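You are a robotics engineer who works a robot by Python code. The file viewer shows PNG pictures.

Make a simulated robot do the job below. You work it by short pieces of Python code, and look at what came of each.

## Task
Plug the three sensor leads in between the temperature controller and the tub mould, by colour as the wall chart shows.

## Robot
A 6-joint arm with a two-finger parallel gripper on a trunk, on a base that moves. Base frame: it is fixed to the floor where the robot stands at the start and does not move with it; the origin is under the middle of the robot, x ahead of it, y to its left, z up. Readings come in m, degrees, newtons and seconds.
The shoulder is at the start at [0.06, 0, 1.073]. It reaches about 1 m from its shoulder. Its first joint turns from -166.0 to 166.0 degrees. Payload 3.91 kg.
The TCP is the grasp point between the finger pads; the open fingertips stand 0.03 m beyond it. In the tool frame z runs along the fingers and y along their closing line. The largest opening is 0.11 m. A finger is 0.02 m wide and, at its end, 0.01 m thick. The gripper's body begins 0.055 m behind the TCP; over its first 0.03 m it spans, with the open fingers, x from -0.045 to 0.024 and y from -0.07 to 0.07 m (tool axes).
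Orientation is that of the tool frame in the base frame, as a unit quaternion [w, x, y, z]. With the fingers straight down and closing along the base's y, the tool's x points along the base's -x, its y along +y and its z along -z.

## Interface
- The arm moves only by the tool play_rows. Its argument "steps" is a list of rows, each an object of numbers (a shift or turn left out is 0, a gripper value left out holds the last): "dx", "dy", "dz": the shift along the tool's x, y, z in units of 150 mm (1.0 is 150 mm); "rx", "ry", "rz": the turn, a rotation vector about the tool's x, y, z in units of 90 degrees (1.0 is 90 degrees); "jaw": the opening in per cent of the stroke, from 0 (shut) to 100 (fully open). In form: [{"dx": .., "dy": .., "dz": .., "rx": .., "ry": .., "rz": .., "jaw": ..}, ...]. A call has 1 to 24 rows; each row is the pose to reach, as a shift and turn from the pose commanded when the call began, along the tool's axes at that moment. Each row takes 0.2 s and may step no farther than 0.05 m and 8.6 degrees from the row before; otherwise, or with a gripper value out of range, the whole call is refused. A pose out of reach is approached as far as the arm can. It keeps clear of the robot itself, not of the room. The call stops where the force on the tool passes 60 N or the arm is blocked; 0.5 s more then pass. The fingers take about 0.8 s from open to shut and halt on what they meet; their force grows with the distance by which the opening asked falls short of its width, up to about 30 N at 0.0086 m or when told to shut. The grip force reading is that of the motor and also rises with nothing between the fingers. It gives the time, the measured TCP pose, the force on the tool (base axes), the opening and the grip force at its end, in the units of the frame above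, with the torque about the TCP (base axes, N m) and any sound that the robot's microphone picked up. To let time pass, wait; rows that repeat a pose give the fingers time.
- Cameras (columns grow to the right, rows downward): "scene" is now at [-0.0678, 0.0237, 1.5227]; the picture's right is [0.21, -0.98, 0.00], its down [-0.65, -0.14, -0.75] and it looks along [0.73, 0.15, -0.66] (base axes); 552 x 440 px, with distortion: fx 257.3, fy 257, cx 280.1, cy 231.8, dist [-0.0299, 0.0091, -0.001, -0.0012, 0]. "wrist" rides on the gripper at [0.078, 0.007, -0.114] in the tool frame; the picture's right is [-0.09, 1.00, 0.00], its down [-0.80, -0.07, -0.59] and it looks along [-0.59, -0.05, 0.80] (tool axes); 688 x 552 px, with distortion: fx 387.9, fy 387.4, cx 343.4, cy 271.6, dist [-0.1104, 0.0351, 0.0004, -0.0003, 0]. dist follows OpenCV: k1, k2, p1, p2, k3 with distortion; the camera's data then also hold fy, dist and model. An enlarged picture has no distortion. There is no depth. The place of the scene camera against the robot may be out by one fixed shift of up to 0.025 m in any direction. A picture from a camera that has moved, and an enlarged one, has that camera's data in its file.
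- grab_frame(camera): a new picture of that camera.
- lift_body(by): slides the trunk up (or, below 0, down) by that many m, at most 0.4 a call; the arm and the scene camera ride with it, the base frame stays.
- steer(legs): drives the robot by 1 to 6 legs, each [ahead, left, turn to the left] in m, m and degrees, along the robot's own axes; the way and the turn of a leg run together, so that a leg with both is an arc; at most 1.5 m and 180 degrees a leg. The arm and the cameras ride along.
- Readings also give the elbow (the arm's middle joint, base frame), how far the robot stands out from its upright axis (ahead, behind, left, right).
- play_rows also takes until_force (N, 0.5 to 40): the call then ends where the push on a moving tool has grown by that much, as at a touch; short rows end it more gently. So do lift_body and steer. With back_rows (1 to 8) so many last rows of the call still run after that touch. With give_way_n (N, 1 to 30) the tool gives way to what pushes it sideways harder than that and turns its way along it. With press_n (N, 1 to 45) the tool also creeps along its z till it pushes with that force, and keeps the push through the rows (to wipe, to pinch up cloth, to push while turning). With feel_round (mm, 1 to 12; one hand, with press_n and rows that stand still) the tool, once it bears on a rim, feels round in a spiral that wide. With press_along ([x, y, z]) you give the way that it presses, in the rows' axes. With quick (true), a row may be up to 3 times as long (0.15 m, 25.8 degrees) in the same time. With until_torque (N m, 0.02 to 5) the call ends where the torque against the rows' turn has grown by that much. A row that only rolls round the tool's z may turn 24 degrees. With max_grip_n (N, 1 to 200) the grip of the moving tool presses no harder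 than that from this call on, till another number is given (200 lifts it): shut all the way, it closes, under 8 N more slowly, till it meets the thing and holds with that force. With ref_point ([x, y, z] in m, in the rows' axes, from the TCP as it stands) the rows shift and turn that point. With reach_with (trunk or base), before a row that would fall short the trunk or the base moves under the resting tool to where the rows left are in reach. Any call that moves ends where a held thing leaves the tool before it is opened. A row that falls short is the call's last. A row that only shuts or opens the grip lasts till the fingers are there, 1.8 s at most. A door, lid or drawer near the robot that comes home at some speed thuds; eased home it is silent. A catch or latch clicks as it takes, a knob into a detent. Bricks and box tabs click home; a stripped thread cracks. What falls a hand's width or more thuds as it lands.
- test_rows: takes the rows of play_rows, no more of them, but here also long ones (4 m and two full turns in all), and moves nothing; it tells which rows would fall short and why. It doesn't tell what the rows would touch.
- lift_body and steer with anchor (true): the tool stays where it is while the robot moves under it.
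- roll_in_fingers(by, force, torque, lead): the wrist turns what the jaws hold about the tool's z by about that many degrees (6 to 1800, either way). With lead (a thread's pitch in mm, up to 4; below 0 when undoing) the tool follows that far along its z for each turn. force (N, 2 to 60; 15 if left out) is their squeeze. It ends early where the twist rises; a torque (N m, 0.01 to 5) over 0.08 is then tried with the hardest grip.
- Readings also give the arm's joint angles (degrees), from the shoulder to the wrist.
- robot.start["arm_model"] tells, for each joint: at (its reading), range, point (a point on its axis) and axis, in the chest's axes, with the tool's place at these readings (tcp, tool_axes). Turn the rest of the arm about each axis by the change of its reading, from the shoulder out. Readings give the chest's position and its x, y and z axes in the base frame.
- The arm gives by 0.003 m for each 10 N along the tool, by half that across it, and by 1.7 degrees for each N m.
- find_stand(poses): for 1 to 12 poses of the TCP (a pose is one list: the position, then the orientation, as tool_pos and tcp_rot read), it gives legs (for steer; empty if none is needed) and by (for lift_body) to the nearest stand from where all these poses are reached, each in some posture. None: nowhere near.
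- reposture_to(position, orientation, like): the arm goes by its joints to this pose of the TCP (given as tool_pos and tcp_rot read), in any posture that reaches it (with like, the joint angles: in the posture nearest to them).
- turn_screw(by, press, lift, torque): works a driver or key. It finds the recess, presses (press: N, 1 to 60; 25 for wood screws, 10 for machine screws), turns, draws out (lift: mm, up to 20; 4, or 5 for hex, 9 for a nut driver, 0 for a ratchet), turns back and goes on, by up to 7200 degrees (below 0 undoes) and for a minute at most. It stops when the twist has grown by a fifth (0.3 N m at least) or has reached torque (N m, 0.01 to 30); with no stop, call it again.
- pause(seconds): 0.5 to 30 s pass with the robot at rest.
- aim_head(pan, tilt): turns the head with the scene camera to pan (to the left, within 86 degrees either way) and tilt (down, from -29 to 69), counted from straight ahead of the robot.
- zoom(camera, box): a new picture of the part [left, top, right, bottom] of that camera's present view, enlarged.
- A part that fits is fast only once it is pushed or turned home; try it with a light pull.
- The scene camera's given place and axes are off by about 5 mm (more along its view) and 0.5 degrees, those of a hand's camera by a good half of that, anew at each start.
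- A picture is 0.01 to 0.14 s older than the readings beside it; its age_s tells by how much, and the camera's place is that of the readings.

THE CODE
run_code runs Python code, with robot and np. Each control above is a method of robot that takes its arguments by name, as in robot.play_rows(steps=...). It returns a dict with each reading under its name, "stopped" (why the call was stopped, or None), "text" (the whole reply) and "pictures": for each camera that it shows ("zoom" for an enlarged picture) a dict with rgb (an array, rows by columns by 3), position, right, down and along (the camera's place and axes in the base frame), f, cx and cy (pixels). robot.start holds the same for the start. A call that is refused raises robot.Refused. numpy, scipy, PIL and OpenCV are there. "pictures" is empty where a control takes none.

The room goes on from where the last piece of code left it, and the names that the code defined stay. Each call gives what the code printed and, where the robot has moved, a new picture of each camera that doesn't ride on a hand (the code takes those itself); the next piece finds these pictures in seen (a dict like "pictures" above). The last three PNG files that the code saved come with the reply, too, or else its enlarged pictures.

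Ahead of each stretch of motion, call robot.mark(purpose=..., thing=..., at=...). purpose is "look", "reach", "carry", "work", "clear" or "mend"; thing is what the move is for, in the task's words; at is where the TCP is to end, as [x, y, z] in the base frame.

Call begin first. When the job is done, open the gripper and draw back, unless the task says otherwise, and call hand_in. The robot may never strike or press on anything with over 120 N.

Request:
begin()

```text
The code runs in /workdir/runs/start0.
time_s: 0.0
tool_pos: [0.0579, 0.4497, 1.2174]
tcp_rot: [0.0, 0.0, 1.0, -0.001]
force: [-0.1, 0.2, -0.1]
ft_torque: [-0.02, 0.01, -0.01]
opening: 0.1098
finger_force: 0.0
joint angles: [-98.5, 18.2, 0.0, 75.8, 0.0, 86.0, 98.5]
elbow: [0.047, 0.0861, 1.4993]
trunk travel left (down, up): [-0.488, 0.052]
robot x, y, heading: [-0.0017, -0.0005, 0.2]
stands out: [0.28, 0.28, 0.519, 0.28]
chest position: [-0.0011, 0.0012, 1.0719]
chest axes: [[1.0, 0.0, 0.0006], [0.0, 1.0, -0.0013], [-0.0006, 0.0013, 1.0]]
head pan, tilt: [11.9, 41.5]
at 0 s; pictures: scene
```

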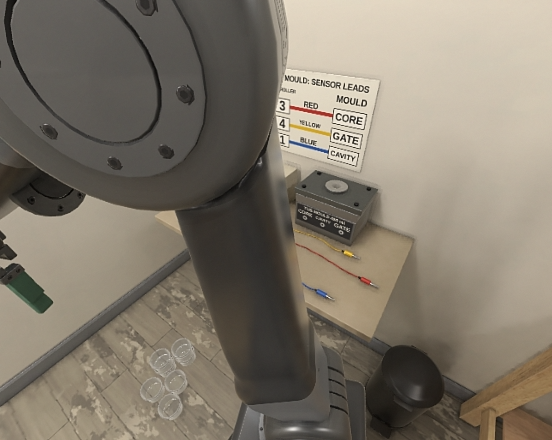

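```python
import json
def show(d):
    for k,v in d.items():
        if k=='pictures': 
            for c,p in v.items():
                print(c,{kk:(vv if kk!='rgb' else vv.shape) for kk,vv in p.items()})
        else: print(k,':',v)
show(robot.start)
print([m for m in dir(robot) if not m.startswith('_')])
from PIL import Image
r=robot.zoom(camera='scene',box=[265,60,405,180]); Image.fromarray(r['pictures']['zoom']['rgb']).save('a.png')
r=robot.zoom(camera='scene',box=[270,160,430,320]); Image.fromarray(r['pictures']['zoom']['rgb']).save('b.png')
r=robot.grab_frame(camera='wrist'); Image.fromarray(r['pictures']['wrist']['rgb']).save('c.png')
show(r)
```

```text
stopped : None
text : time_s: 0.0
tool_pos: [0.0579, 0.4497, 1.2174]
tcp_rot: [0.0, 0.0, 1.0, -0.001]
force: [-0.1, 0.2, -0.1]
ft_torque: [-0.02, 0.01, -0.01]
opening: 0.1098
finger_force: 0.0
joint angles: [-98.5, 18.2, 0.0, 75.8, 0.0, 86.0, 98.5]
elbow: [0.047, 0.0861, 1.4993]
trunk travel left (down, up): [-0.488, 0.052]
robot x, y, heading: [-0.0017, -0.0005, 0.2]
stands out: [0.28, 0.28, 0.519, 0.28]
chest position: [-0.0011, 0.0012, 1.0719]
chest axes: [[1.0, 0.0, 0.0006], [0.0, 1.0, -0.0013], [-0.0006, 0.0013, 1.0]]
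head pan, tilt: [11.9, 41.5]
time_s : 0.0
tool_pos : [0.0579, 0.4497, 1.2174]
tcp_rot : [0.0, 0.0, 1.0, -0.001]
force : [-0.1, 0.2, -0.1]
ft_torque : [-0.02, 0.01, -0.01]
opening : 0.1098
finger_force : 0.0
joint angles : [-98.5, 18.2, 0.0, 75.8, 0.0, 86.0, 98.5]
elbow : [0.047, 0.0861, 1.4993]
trunk travel left (down, up) : [-0.488, 0.052]
robot x, y, heading : [-0.0017, -0.0005, 0.2]
stands out : [0.28, 0.28, 0.519, 0.28]
chest position : [-0.0011, 0.0012, 1.0719]
chest axes : [[1.0, 0.0, 0.0006], [0.0, 1.0, -0.0013], [-0.0006, 0.0013, 1.0]]
head pan, tilt : [11.9, 41.5]
scene {'position': array([-0.0678,  0.0237,  1.5227]), 'right': array([ 0.2065, -0.9784,  0.0014]), 'down': array([-0.6478, -0.1378, -0.7493]), 'along': array([ 0.7333,  0.1539, -0.6623]), 'f': 257.3, 'cx': 280.1, 'cy': 231.8, 'fy': 257.0, 'dist': array([-0.0299,  0.0091, -0.001 , -0.0012,  0.    ]), 'model': 'radial', 'age_s': 0.042, 'rgb': (440, 552, 3)}
wrist {'position': array([-0.0206,  0.4561,  1.3305]), 'right': array([8.94e-02, 9.96e-01, 3.00e-04]), 'down': array([ 0.8002, -0.072 ,  0.5955]), 'along': array([ 0.5931, -0.0529, -0.8034]), 'f': 387.9, 'cx': 343.4, 'cy': 271.6, 'fy': 387.4, 'dist': array([-0.1104,  0.0351,  0.0004, -0.0003,  0.    ]), 'model': 'radial', 'age_s': 0.022, 'rgb': (552, 688, 3)}
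arm_model : {'at': [-98.54, 18.23, 0.0, 75.79, -0.01, 85.95, 98.54], 'range': [[-164.0, 164.0], [-84.0, 118.0], [0.0, 0.0], [2.0, 152.0], [-164.0, 164.0], [-115.0, 115.0], [-172.0, 172.0]], 'point': [[0.0605, -0.0011, -0.1799], [0.0607, -0.0014, 0.0001], [0.0547, 0.0384, 0.1227], [0.048, 0.0842, 0.4242], [0.0314, 0.1944, 0.3664], [0.0595, 0.4456, 0.3496], [0.0594, 0.4457, 0.2796]], 'axis': [[-0.0006, 0.0013, -1.0], [-0.9889, -0.1486, 0.0004], [0.0, 0.0, 0.0], [-0.9889, -0.1486, 0.0004], [-0.1482, 0.9866, -0.0689], [-0.9889, -0.1486, 0.0003], [-0.0005, 0.0016, -1.0]], 'slides': [False, False, False, False, False, False, False], 'tcp': [0.0594, 0.446, 0.1446], 'tool_axes': [[-1.0, 0.0, 0.0005], [0.0, 1.0, 0.0016], [-0.0005, 0.0016, -1.0]]}
['Refused', 'start']
stopped : None
text : taken
taken : 
wrist {'position': array([-0.0206,  0.4561,  1.3305]), 'right': array([8.94e-02, 9.96e-01, 3.00e-04]), 'down': array([ 0.8002, -0.072 ,  0.5955]), 'along': array([ 0.5931, -0.0529, -0.8034]), 'f': 387.9, 'cx': 343.4, 'cy': 271.6, 'fy': 387.4, 'dist': array([-0.1104,  0.0351,  0.0004, -0.0003,  0.    ]), 'model': 'radial', 'age_s': 0.022, 'rgb': (552, 688, 3)}
at 0 s; pictures: a.png, b.png, c.png
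```

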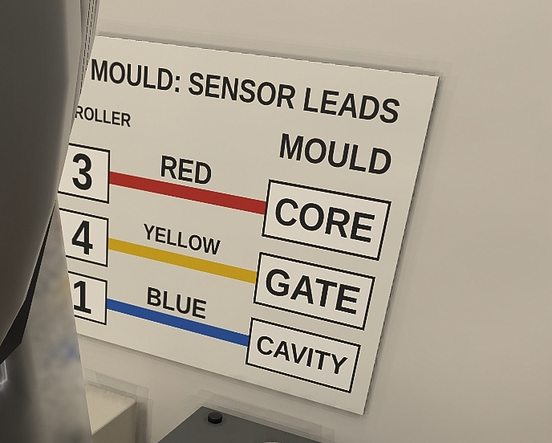

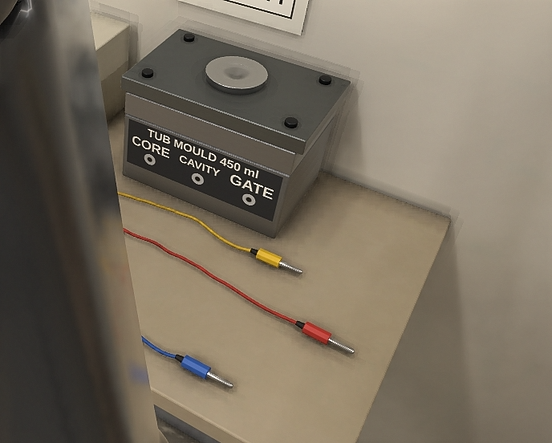

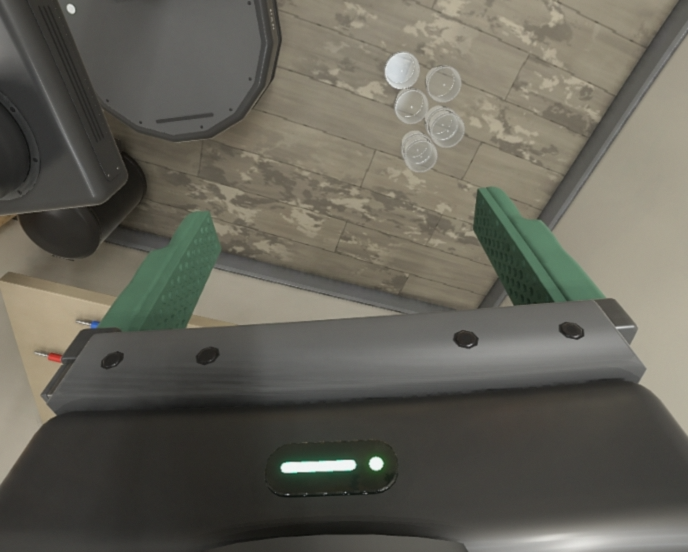

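```python
import cv2
from scipy.spatial.transform import Rotation as Rot
def ray(p,u,v):
    fx=p['f']; fy=p.get('fy',fx)
    K=np.array([[fx,0,p['cx']],[0,fy,p['cy']],[0,0,1.]])
    d=p.get('dist',None)
    if d is None: x,y=(u-p['cx'])/fx,(v-p['cy'])/fy
    else:
        x,y=cv2.undistortPointsIter(np.array([[[u,v]]],float),K,np.array(d,float),None,None,(3,100,1e-10))[0,0]
    r=np.array(p['right'])*x+np.array(p['down'])*y+np.array(p['along'])
    return np.array(p['position'],float),r/np.linalg.norm(r)
def proj(p,X):
    X=np.atleast_2d(np.array(X,float))-p['position']
    c=np.stack([X@p['right'],X@p['down'],X@p['along']],1)
    fx=p['f']; fy=p.get('fy',fx)
    K=np.array([[fx,0,p['cx']],[0,fy,p['cy']],[0,0,1.]])
    d=p.get('dist',None)
    d=np.zeros(5) if d is None else np.array(d,float)
    return cv2.projectPoints(c,np.zeros(3),np.zeros(3),K,d)[0][:,0]
def onz(p,u,v,z):
    o,d=ray(p,u,v); return o+d*(z-o[2])/d[2]
def onplane(p,u,v,P0,n):
    o,d=ray(p,u,v); return o+d*((np.array(P0)-o)@n)/(d@n)
def tri(*obs):
    A=np.zeros((3,3));b=np.zeros(3);rs=[]
    for p,u,v in obs:
        o,d=ray(p,u,v);M=np.eye(3)-np.outer(d,d);A+=M;b+=M@o;rs.append((o,M))
    X=np.linalg.solve(A,b)
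    return X,[float(np.linalg.norm(M@(X-o))) for o,M in rs]
def save(p,name,scale=1,box=None):
    im=Image.fromarray(p['rgb'])
    if box: im=im.crop(box)
    if scale!=1: im=im.resize((int(im.width*scale),int(im.height*scale)),Image.BICUBIC)
    im.save(name)
np.set_printoptions(precision=4,suppress=True,linewidth=150)
S0=robot.start['pictures']['scene']; W0=r['pictures']['wrist']
print(tri((S0,333,299),(W0,76,322)))
print(tri((S0,378,287),(W0,35,352)))
print(tri((S0,371,340),(W0,7,273)))
save(W0,'a.png',4,(0,240,250,440))
save(S0,'b.png',2)
```

```text
(array([ 0.3855, -0.0403,  0.8748]), [0.002983233263545703, 0.0029832332635456814])
(array([ 0.4624, -0.1758,  0.8677]), [0.003349234200051845, 0.003349234200052034])
(array([ 0.3024, -0.1553,  0.832 ]), [0.0035517255335797654, 0.0035517255335799696])
at 0 s; pictures: a.png, b.png
```

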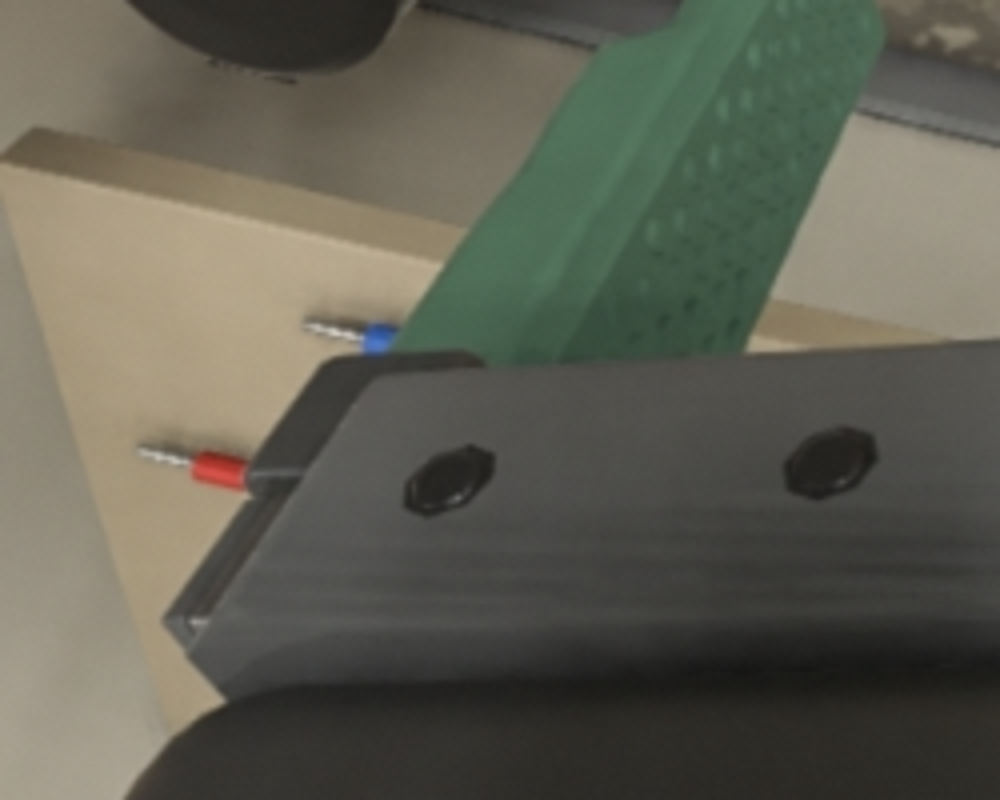

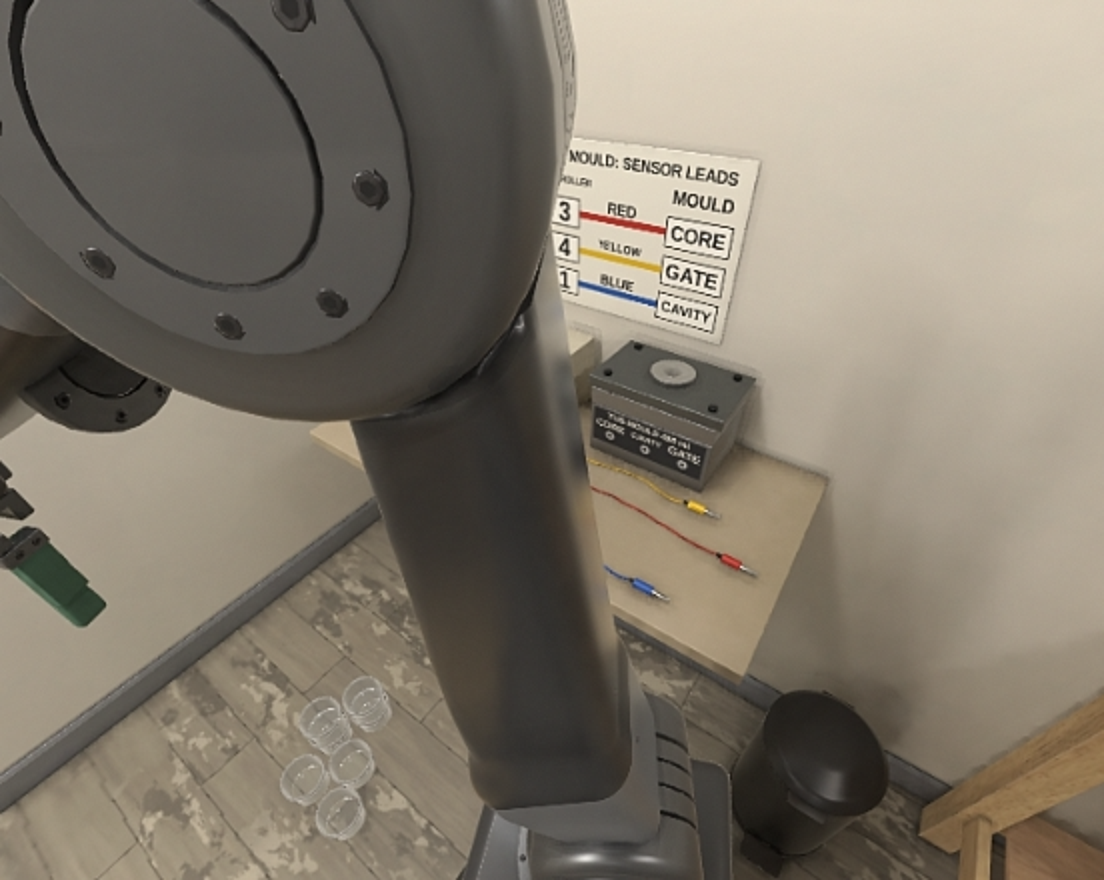

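```python
z=0.86
for n,(u,v) in dict(FR=(741/2,675/2),BR=(828/2,478/2),FL=(311/2,431/2),Fm=(615/2,615/2),Bm=(745/2,447/2),mFR=(703/2,490/2),mFL=(592/2,447/2),ytip=(719/2,518/2),rtip=(757/2,574/2),btip=(668/2,599/2)).items():
    print(n,onz(S0,u,v,z))
print(onz(S0,190,254,0),onz(S0,0,400,0),onz(S0,552,470,0), onz(S0,375,348,0),onz(S0,460,403,0))
```

```text
FR [ 0.2981 -0.1471  0.86  ]
BR [ 0.7311 -0.3296  0.86  ]
FL [0.658  0.7115 0.86  ]
Fm [0.355 0.03  0.86 ]
Bm [ 0.7936 -0.1787  0.86  ]
mFR [ 0.6486 -0.0952  0.86  ]
mFL [0.7289 0.1254 0.86  ]
ytip [ 0.5831 -0.1229  0.86  ]
rtip [ 0.4732 -0.1797  0.86  ]
btip [ 0.3985 -0.0445  0.86  ]
[ 1.1971  1.0394 -0.    ] [0.0215 1.5236 0.    ] [ 0.3079 -1.1303  0.    ] [ 0.7112 -0.3923  0.    ] [ 0.5017 -0.8096  0.    ]
at 0 s; pictures: none, as the robot has not moved
```

```python
th=np.radians(-22.8); U=np.array([np.cos(th),np.sin(th),0]); V=np.array([-np.sin(th),np.cos(th),0]); Z=np.array([0,0,1.])
def uvz(X): X=np.array(X); return np.array([X@U,X@V,X[2]])
def xyz(a): return a[0]*U+a[1]*V+a[2]*Z
r=robot.zoom(camera='scene',box=[120,320,245,420]); Zc=r['pictures']['zoom']; save(Zc,'a.png')
save(W0,'b.png',3,(250,0,520,220))
for (u,v) in [(183,350),(162,360),(177,380),(152,389),(170,405)]:
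    X=onz(S0,u,v,0.05); print(X,uvz(X))
for (u,v) in [(402,70),(443,83),(411,106),(445,127),(420,153)]:
    X=onz(W0,u,v,0.05); print(X,uvz(X))
for (u,v) in [(170,141),(240,120),(280,50),(482,308),(688,20),(220,268)]:
    X=onz(W0,u,v,0.0); print(X,uvz(X))
```

```text
[0.4473 0.697  0.05  ] [0.1423 0.8159 0.05  ]
[0.3707 0.7847 0.05  ] [0.0376 0.867  0.05  ]
[0.2944 0.6523 0.05  ] [0.0186 0.7154 0.05  ]
[0.2272 0.757  0.05  ] [-0.0839  0.7859  0.05  ]
[0.1819 0.6297 0.05  ] [-0.0763  0.651   0.05  ]
[0.181  0.6171 0.05  ] [-0.0723  0.6391  0.05  ]
[0.2278 0.7438 0.05  ] [-0.0782  0.7739  0.05  ]
[0.2908 0.6443 0.05  ] [0.0184 0.7067 0.05  ]
[0.3661 0.7563 0.05  ] [0.0445 0.8391 0.05  ]
[0.4488 0.6752 0.05  ] [0.152  0.7964 0.05  ]
[ 0.3382 -0.1862 -0.    ] [ 0.3839 -0.0406 -0.    ]
[0.2956 0.0782 0.    ] [0.2422 0.1867 0.    ]
[0.097  0.2502 0.    ] [-0.0076  0.2682  0.    ]
[1.2302 0.9936 0.    ] [0.7491 1.3927 0.    ]
[0.0988 1.506  0.    ] [-0.4925  1.4267  0.    ]
[ 0.895  -0.1565 -0.    ] [ 0.8857  0.2026 -0.    ]
at 0 s; pictures: a.png, b.png
```

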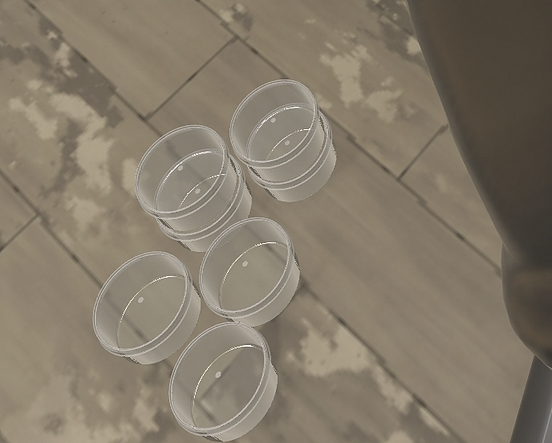

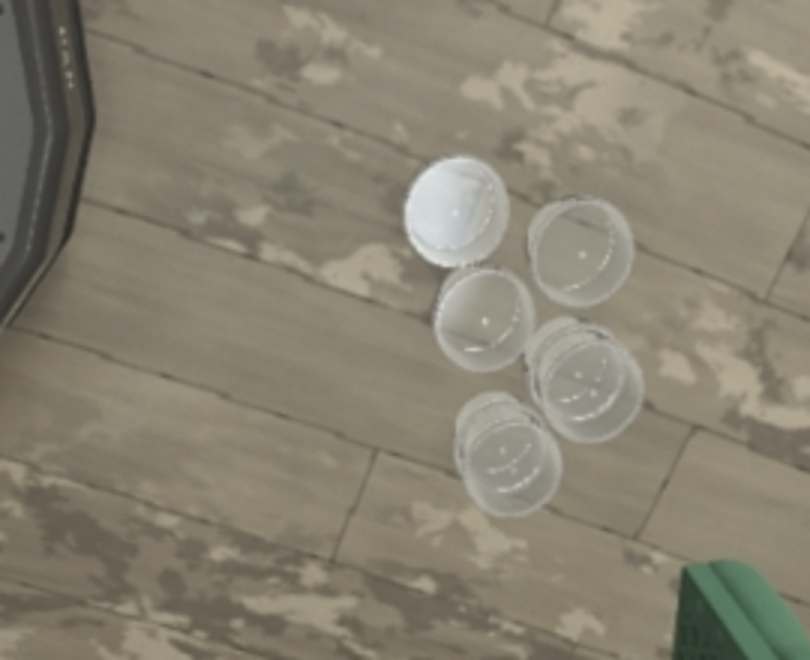

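```python
def brief(r):
    print({k:r[k] for k in ['time_s','tool_pos','tcp_rot','force','ft_torque','opening','finger_force','joint angles','stopped'] if k in r})
    t=r['text'].split('\n')
    ex=[l for l in t if not any(l.startswith(k) for k in ['time_s','tool_pos','tcp_rot','force:','ft_torque','opening','finger_force','joint angles','elbow','trunk travel','robot x','stands out','chest','head pan'])]
    if ex: print('  >>',ex)
goal=xyz([-0.02,0.22,0])[:2]; turn=20
a=np.radians(turn/2); leg=np.array([[np.cos(a),np.sin(a)],[-np.sin(a),np.cos(a)]])@goal/(np.sin(a)/a)
b=np.radians(turn); tcp=goal+np.array([[np.cos(b),-np.sin(b)],[np.sin(b),np.cos(b)]])@np.array([0.058,0.45])
robot.mark(purpose='reach',thing='sensor leads',at=[float(tcp[0]),float(tcp[1]),1.217])
r=robot.steer(legs=[[float(leg[0]),float(leg[1]),turn]]); print(r['text'])
r=robot.aim_head(pan=-22,tilt=42); print(r['text']); last=r
```

```text
time_s: 2.0
tool_pos: [-0.0339, 0.6529, 1.2163]
tcp_rot: [0.002, -0.176, 0.984, -0.001]
force: [0.1, 0.1, -0.6]
ft_torque: [0.0, -0.02, 0.03]
opening: 0.1098
finger_force: 0.0
joint angles: [-98.6, 18.3, 0.0, 75.7, 0.0, 86.1, 98.6]
elbow: [0.084, 0.3084, 1.4993]
trunk travel left (down, up): [-0.488, 0.052]
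robot x, y, heading: [0.0672, 0.2124, 20.5]
stands out: [0.28, 0.28, 0.52, 0.28]
chest position: [0.0655, 0.2122, 1.073]
chest axes: [[0.9381, 0.3463, 0.0006], [-0.3463, 0.9381, -0.0015], [-0.0011, 0.0012, 1.0]]
head pan, tilt: [11.9, 41.5]
time_s: 3.4
tool_pos: [-0.0337, 0.6527, 1.2165]
tcp_rot: [0.002, -0.176, 0.984, -0.001]
force: [-0.3, 0.2, -0.5]
ft_torque: [0.0, 0.0, 0.01]
opening: 0.1098
finger_force: 0.1
joint angles: [-98.6, 18.3, 0.0, 75.7, 0.0, 86.1, 98.6]
elbow: [0.084, 0.3084, 1.4993]
trunk travel left (down, up): [-0.488, 0.052]
robot x, y, heading: [0.0673, 0.2126, 20.5]
stands out: [0.28, 0.28, 0.519, 0.28]
chest position: [0.0656, 0.2121, 1.073]
chest axes: [[0.9381, 0.3463, 0.0006], [-0.3463, 0.9381, -0.0012], [-0.001, 0.001, 1.0]]
head pan, tilt: [-22.0, 41.9]
at 3 s; pictures: scene
```

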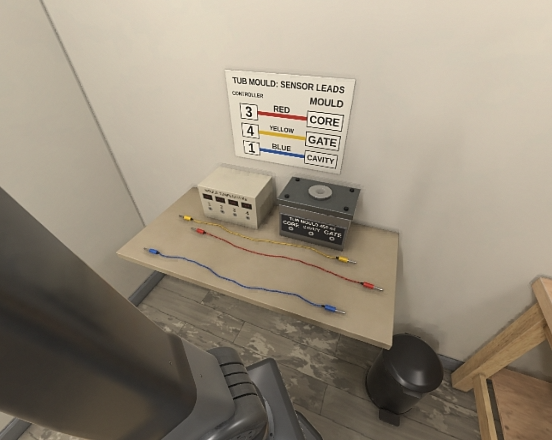

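```python
S1=seen['scene']; print({k:v for k,v in S1.items() if k!='rgb'})
def zoom(cam,box):
    return robot.zoom(camera=cam,box=[float(b) for b in box])['pictures']['zoom']
Zctl=zoom('scene',[190,160,282,234]); save(Zctl,'a.png',2)
Zmld=zoom('scene',[272,176,364,250]); save(Zmld,'b.png',2)
Zall=zoom('scene',[110,130,410,370]); save(Zall,'c.png',2)
print({k:v for k,v in Zctl.items() if k!='rgb'},Zctl['rgb'].shape)
```

```text
{'position': array([0.0108, 0.1511, 1.5219]), 'right': array([-0.0295, -0.9996,  0.0009]), 'down': array([-0.6674,  0.019 , -0.7445]), 'along': array([ 0.7441, -0.0226, -0.6677]), 'f': 257.3, 'cx': 280.1, 'cy': 231.8, 'fy': 257.0, 'dist': array([-0.0299,  0.0091, -0.001 , -0.0012,  0.    ]), 'model': 'radial', 'age_s': 0.022}
{'position': array([0.0108, 0.1511, 1.5219]), 'right': array([-0.0295, -0.9996,  0.0009]), 'down': array([-0.6674,  0.019 , -0.7445]), 'along': array([ 0.7441, -0.0226, -0.6677]), 'f': 1532.2, 'cx': 539.4, 'cy': 429.5, 'age_s': 0.022} (443, 552, 3)
at 3 s; pictures: a.png, b.png, c.png
```

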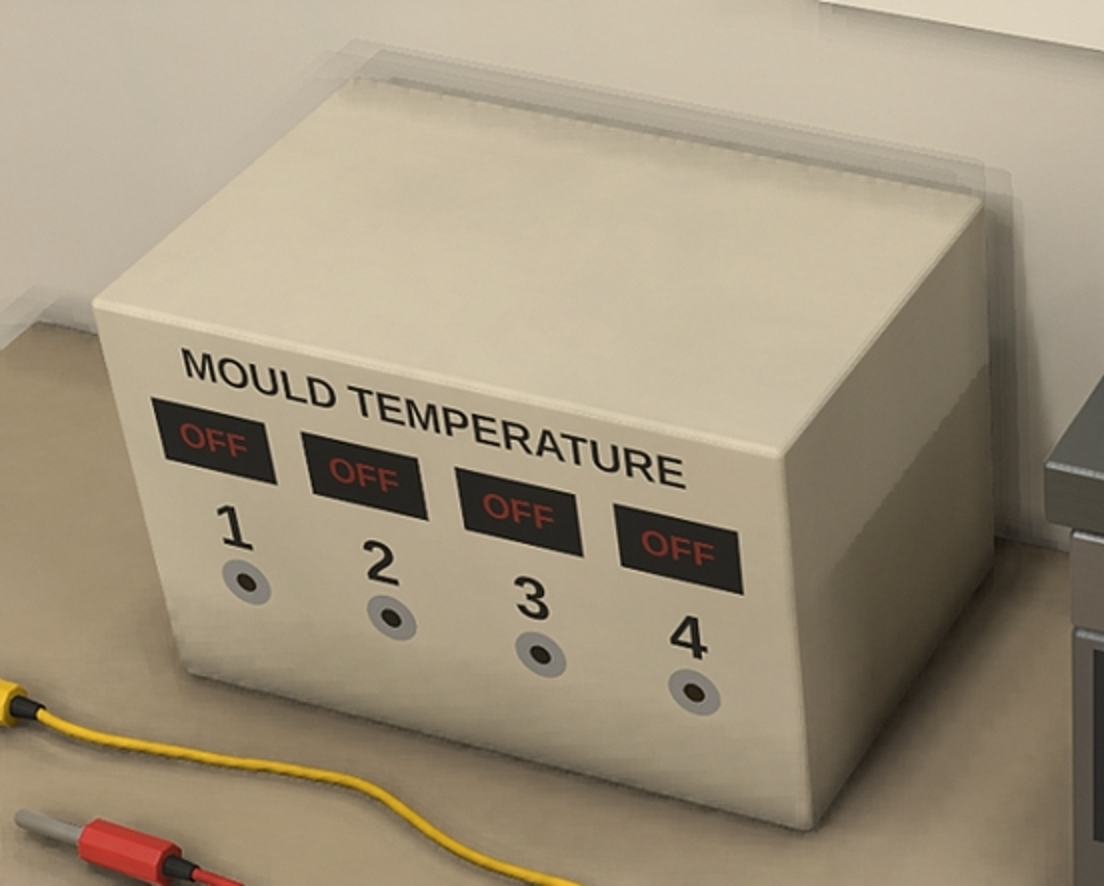

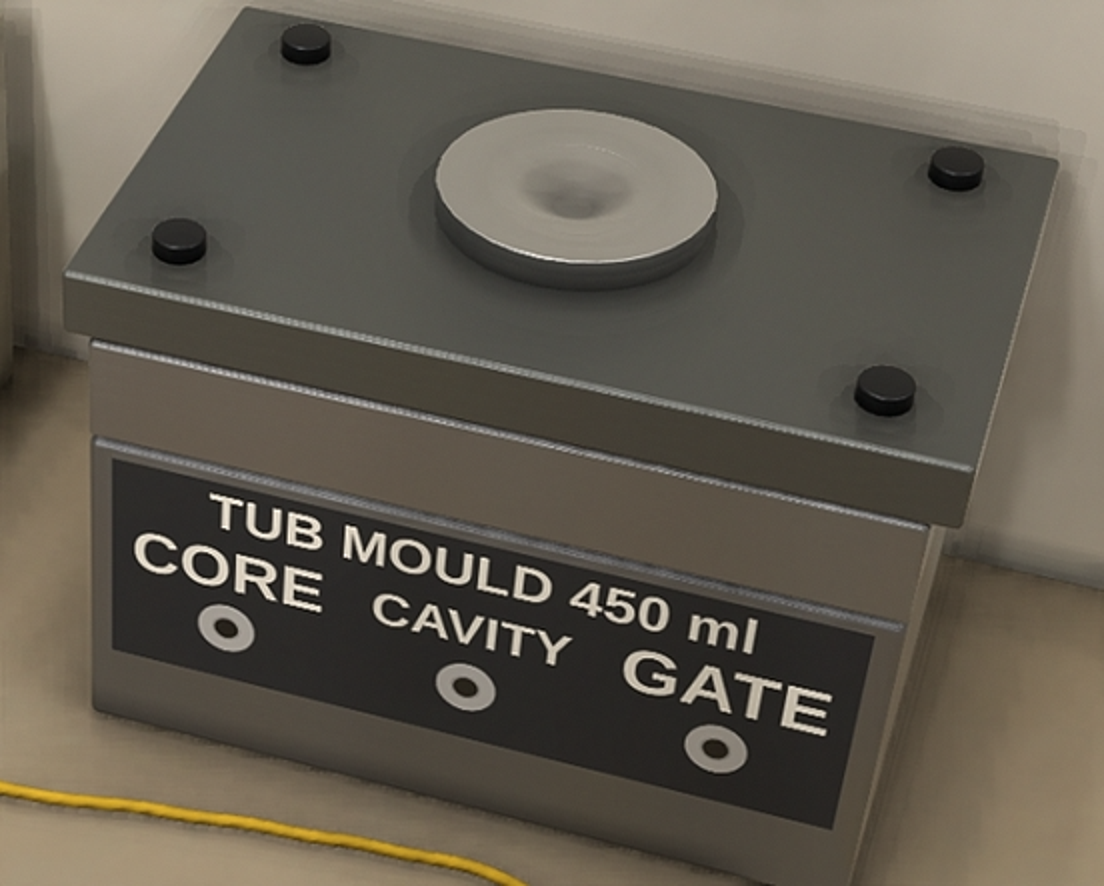

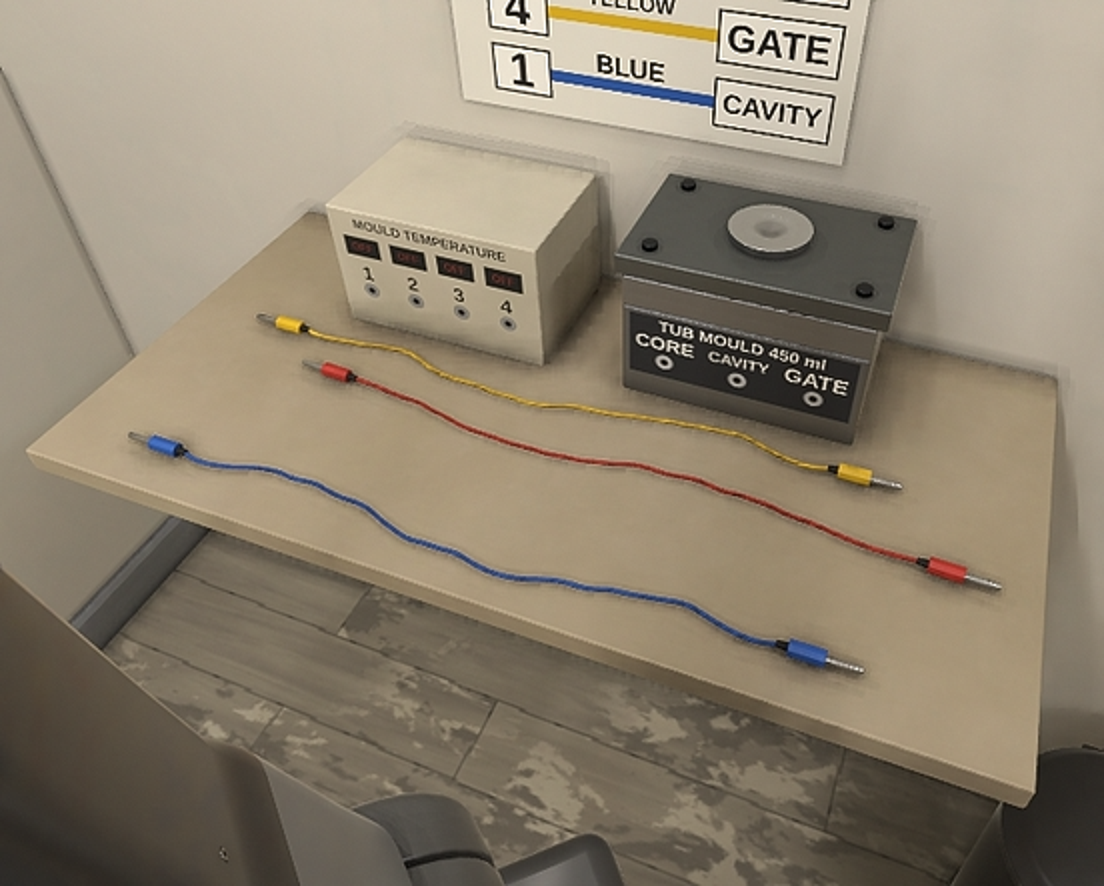

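```python
def h(u,v,s=2): return ((u+.5)/s-.5,(v+.5)/s-.5)
Zr=zoom('scene',[310,245,402,319]); save(Zr,'a.png',2)
Zl=zoom('scene',[135,195,227,269]); save(Zl,'b.png',2)
Zch=zoom('scene',[215,60,365,180]); save(Zch,'c.png',1.5)
for zt in (0.86,0.865):
  print('z',zt)
  P={}
  for n,(u,v) in dict(FR=(1034,793),BR=(1057,380),FL=(26,451),BL=(310,212),mFR=(853,443),mFL=(623,386),cFR=(544,364),cFL=(353,317)).items():
    P[n]=onz(Zall,*h(u,v),zt); print(n,P[n],uvz(P[n]))
  for a,b in [('FR','FL'),('BR','BL'),('mFR','mFL'),('cFR','cFL'),('mFR','cFL')]:
    d=P[b]-P[a]; print(a,b,np.degrees(np.arctan2(-d[0],d[1])),np.linalg.norm(d))
print(tri((S0,370.5,337.5),(Zall,*h(1034,793))),tri((S0,414,239),(Zall,*h(1057,380))))
```

```text
z 0.86
FR [ 0.2958 -0.1478  0.86  ] [ 0.33   -0.0216  0.86  ]
BR [ 0.727  -0.3274  0.86  ] [ 0.7971 -0.0201  0.86  ]
FL [0.6538 0.7163 0.86  ] [0.3251 0.9136 0.86  ]
BL [1.0822 0.5362 0.86  ] [0.7898 0.9137 0.86  ]
mFR [ 0.6414 -0.092   0.86  ] [0.6269 0.1637 0.86  ]
mFL [0.7307 0.1321 0.86  ] [0.6225 0.4049 0.86  ]
cFR [0.7682 0.2162 0.86  ] [0.6244 0.497  0.86  ]
cFL [0.8561 0.4374 0.86  ] [0.6197 0.7349 0.86  ]
FR FL -22.50147143200311 0.9352691955374369
BR BL -22.354370589992275 0.933791471031698
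mFR mFL -21.73971603991396 0.24120908448196515
cFR cFL -21.66434292249906 0.23794526386095552
mFR cFL -22.07161070902869 0.5712448822206458
z 0.865
FR [ 0.2937 -0.1455  0.865 ] [ 0.3271 -0.0204  0.865 ]
BR [ 0.7216 -0.3238  0.865 ] [ 0.7907 -0.0189  0.865 ]
FL [0.6489 0.712  0.865 ] [0.3223 0.9078 0.865 ]
BL [1.0741 0.5333 0.865 ] [0.7835 0.9078 0.865 ]
mFR [ 0.6366 -0.0902  0.865 ] [0.6218 0.1636 0.865 ]
mFL [0.7253 0.1322 0.865 ] [0.6174 0.4029 0.865 ]
cFR [0.7625 0.2158 0.865 ] [0.6193 0.4944 0.865 ]
cFL [0.8497 0.4352 0.865 ] [0.6146 0.7305 0.865 ]
FR FL -22.501471432003115 0.9282041615780968
BR BL -22.35437058999228 0.9267375998197952
mFR mFL -21.739716039913993 0.23938698836108618
cFR cFL -21.664342922499046 0.2361478226775369
mFR cFL -22.071610709028697 0.5669296919938696
(array([ 0.2931, -0.1447,  0.8679]), [0.0006768938172993879, 0.0006768938172993617]) (array([ 0.7281, -0.3281,  0.8607]), [0.0013995079933607352, 0.0013995079933606378])
at 3 s; pictures: a.png, b.png, c.png
```

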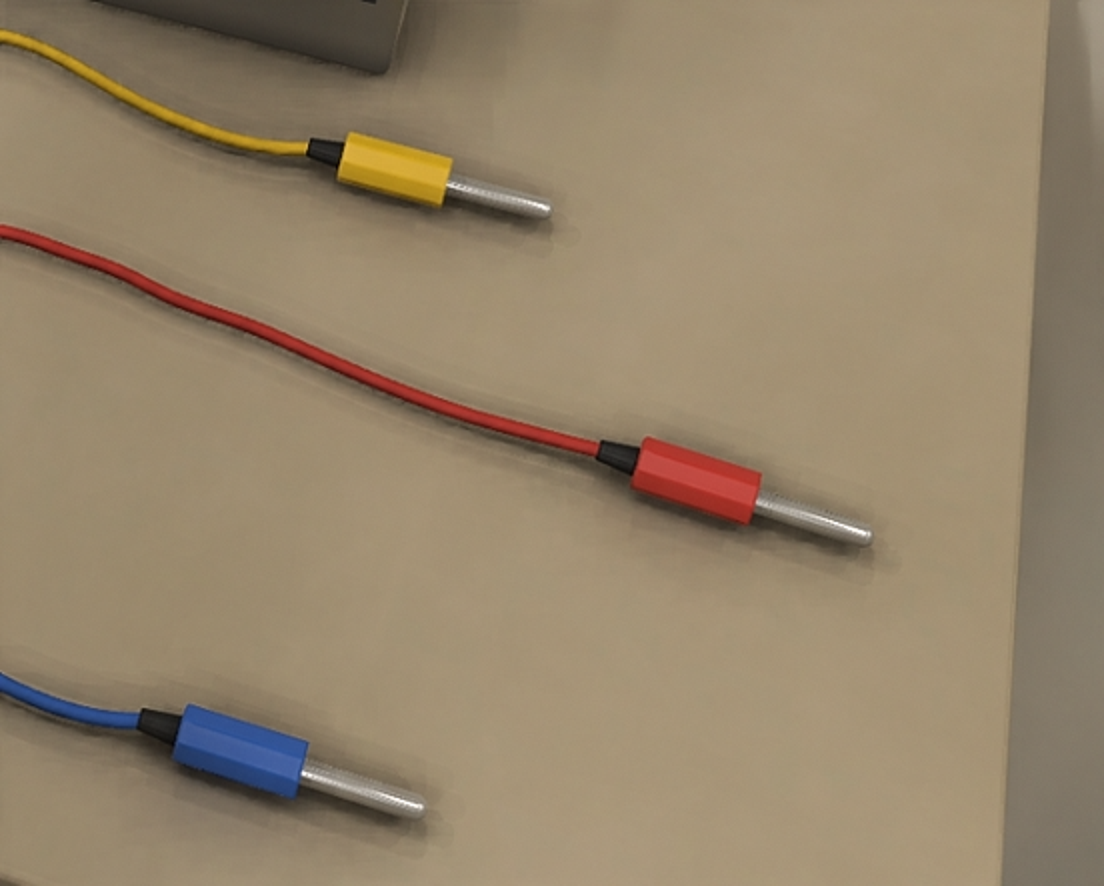

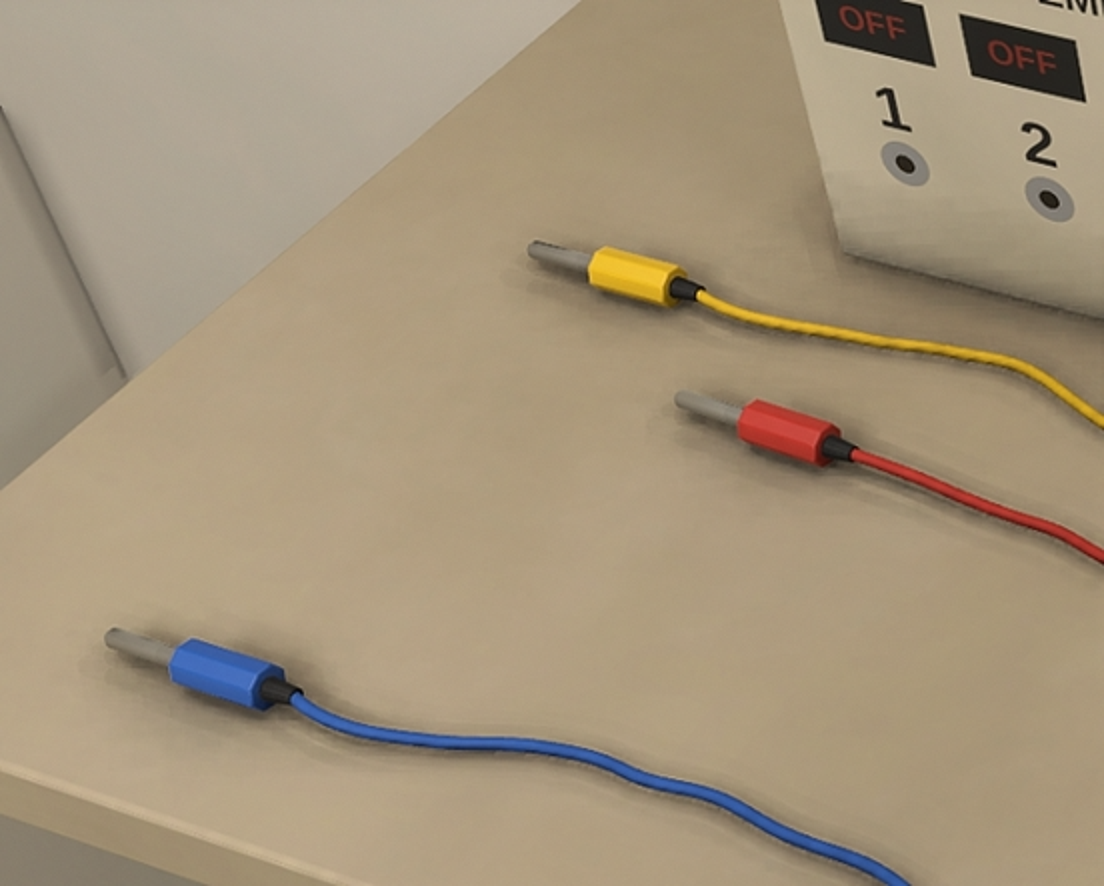

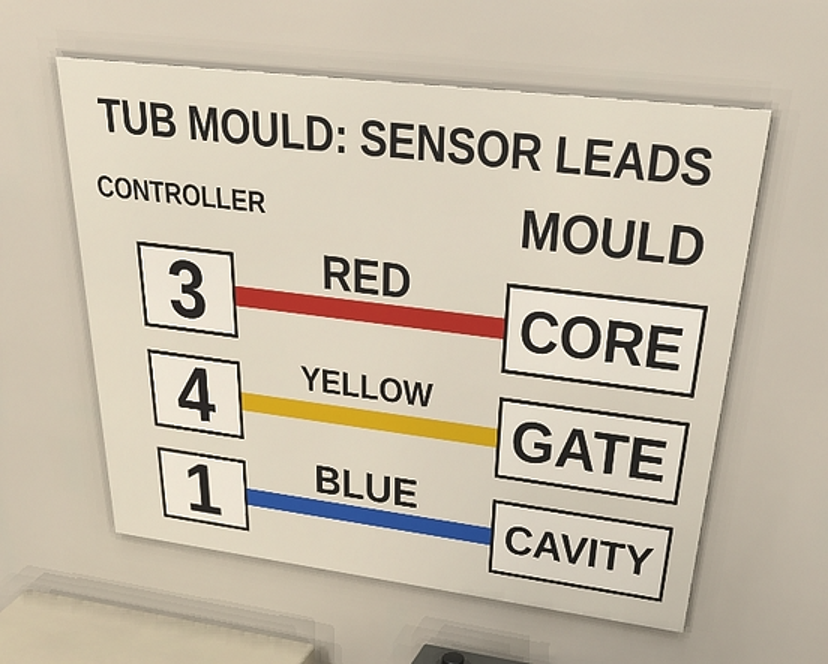

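```python
th=np.radians(-22.3); U=np.array([np.cos(th),np.sin(th),0]); V=np.array([-np.sin(th),np.cos(th),0])
ZT=0.862
pl={'yR':(Zr,(551,210),(448,182),(343,156),(308,149)),'rR':(Zr,(873,538),(756,498),(637,463),(598,451)),'bR':(Zr,(425,809),(302,769),(180,731),(139,719)),
    'yL':(Zl,(529,249),(597,266),(678,286),(701,294)),'rL':(Zl,(676,398),(746,420),(831,446),(855,454)),'bL':(Zl,(105,636),(179,659),(273,689),(298,696))}
PL={}
for n,(p,*pts) in pl.items():
    X=[uvz(onz(p,*h(*q),ZT+0.008)) for q in pts]
    d=X[0]-X[2]
    PL[n]=X
    print(n,'tip',X[0],'hc',(X[1]+X[2])/2,'pin',np.linalg.norm(X[0]-X[1]).round(4),'handle',np.linalg.norm(X[1]-X[2]).round(4),'boot',np.linalg.norm(X[2]-X[3]).round(4),'yaw',np.degrees(np.arctan2(d[1],d[0])).round(1))
# widths
o=Zr['position']; X=xyz(PL['bR'][1]); dep=(X-o)@Zr['along']; print('depth',dep,'mm/px2',dep/Zr['f']/2*1000)
cB=[uvz(onz(Zctl,*h(*q),ZT)) for q in [(186,671),(812,831),(995,575)]]; print(cB)
uf=np.mean([c[0] for c in cB[:2]])
SK={}
for n,q in {'1':(246,582),'2':(391,618),'3':(540,654),'4':(694,692),'cTL':(94,302),'cTR':(782,457)}.items():
    SK[n]=uvz(onplane(Zctl,*h(*q),U*uf,U)); print(n,SK[n])
mB=[uvz(onz(Zmld,*h(94,710),ZT)),uvz(onz(Zr,*h(386,73),ZT))]; print(mB); um=np.mean([c[0] for c in mB])
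for n,q in {'CORE':(226,628),'CAVITY':(465,687),'GATE':(715,749),'mTL':(65,272),'mTR':(974,469),'rl':(686,741),'rr':(746,757),'hl':(702,746),'hr':(728,752)}.items():
    SK[n]=uvz(onplane(Zmld,*h(*q),U*um,U)); print(n,SK[n])
```

```text
yR tip [0.5779 0.1047 0.87  ] hc [0.5779 0.1489 0.87  ] pin 0.0291 handle 0.0301 boot 0.01 yaw -89.7
rR tip [0.4944 0.0113 0.87  ] hc [0.4968 0.0558 0.87  ] pin 0.0294 handle 0.0303 boot 0.0101 yaw -92.5
bR tip [0.3767 0.1056 0.87  ] hc [0.3769 0.15   0.87  ] pin 0.0295 handle 0.0298 boot 0.0101 yaw -90.0
yL tip [0.5789 0.8214 0.87  ] hc [0.5796 0.7777 0.87  ] pin 0.0276 handle 0.0323 boot 0.0099 yaw 91.0
rL tip [0.5309 0.7279 0.87  ] hc [0.5292 0.6841 0.87  ] pin 0.0275 handle 0.0326 boot 0.0093 yaw 87.9
bL tip [0.3795 0.8232 0.87  ] hc [0.3796 0.7786 0.87  ] pin 0.0274 handle 0.0344 boot 0.0088 yaw 90.1
depth 0.7287371946942278 mm/px2 0.24028527917905163
[array([0.6239, 0.726 , 0.862 ]), array([0.6238, 0.4887, 0.862 ]), array([0.7743, 0.4846, 0.862 ])]
1 [0.6238 0.6921 0.9092]
2 [0.6238 0.6371 0.909 ]
3 [0.6238 0.5821 0.9092]
4 [0.6238 0.5269 0.9091]
cTL [0.6238 0.7264 1.0094]
cTR [0.6238 0.4892 1.0083]
[array([0.6222, 0.3966, 0.862 ]), array([0.6232, 0.1586, 0.862 ])]
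CORE [0.6227 0.3539 0.9094]
CAVITY [0.6227 0.2787 0.9092]
GATE [0.6227 0.2034 0.909 ]
mTL [0.6227 0.4055 1.0271]
mTR [0.6227 0.1511 1.027 ]
rl [0.6227 0.212  0.9093]
rr [0.6227 0.1943 0.9088]
hl [0.6227 0.2072 0.9089]
hr [0.6227 0.1996 0.909 ]
at 3 s; pictures: none, as the robot has not moved
```

```python
def Rq(q): return Rot.from_quat([q[1],q[2],q[3],q[0]]).as_matrix()
W1=robot.grab_frame(camera='wrist')['pictures']['wrist']
Fa=zoom('wrist',[90,190,270,334]); save(Fa,'a.png',1.5)
Fb=zoom('wrist',[450,170,630,314]); save(Fb,'b.png',1.5)
Rt=Rq(last['tcp_rot']); pt=np.array(last['tool_pos'])
for p in (W0,):
    R0=Rq(robot.start['tcp_rot']); p0=np.array(robot.start['tool_pos'])
    print(R0.T@(p['position']-p0),R0.T@p['right'],R0.T@p['down'],R0.T@p['along'])
p=W1; print(Rt.T@(p['position']-pt),Rt.T@p['right'],Rt.T@p['down'],Rt.T@p['along'])
im=W1['rgb'].copy()
im=cv2.resize(im,None,fx=2,fy=2,interpolation=cv2.INTER_CUBIC)
for s in (1,-1):
    pts=[[0.01,s*0.055,0.03],[-0.01,s*0.055,0.03],[-0.01,s*0.055,-0.04],[0.01,s*0.055,-0.04],[0.01,s*0.055,0.03],[0.01,s*0.065,0.03],[0.01,s*0.065,-0.04]]
    q=proj(W1,pt+np.array(pts)@Rt.T)*2+0.5
    cv2.polylines(im,[q.round().astype(np.int32)],False,(255,0,0),1)
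Image.fromarray(im).save('c.png')
```

```text
[ 0.0785  0.0062 -0.1131] [-0.0894  0.996  -0.0023] [-0.8002 -0.0732 -0.5954] [-0.5931 -0.0513  0.8035]
[ 0.0783  0.007  -0.1139] [-0.0888  0.9961 -0.0006] [-0.8018 -0.0718 -0.5933] [-0.5911 -0.0522  0.805 ]
at 3 s; pictures: a.png, b.png, c.png
```

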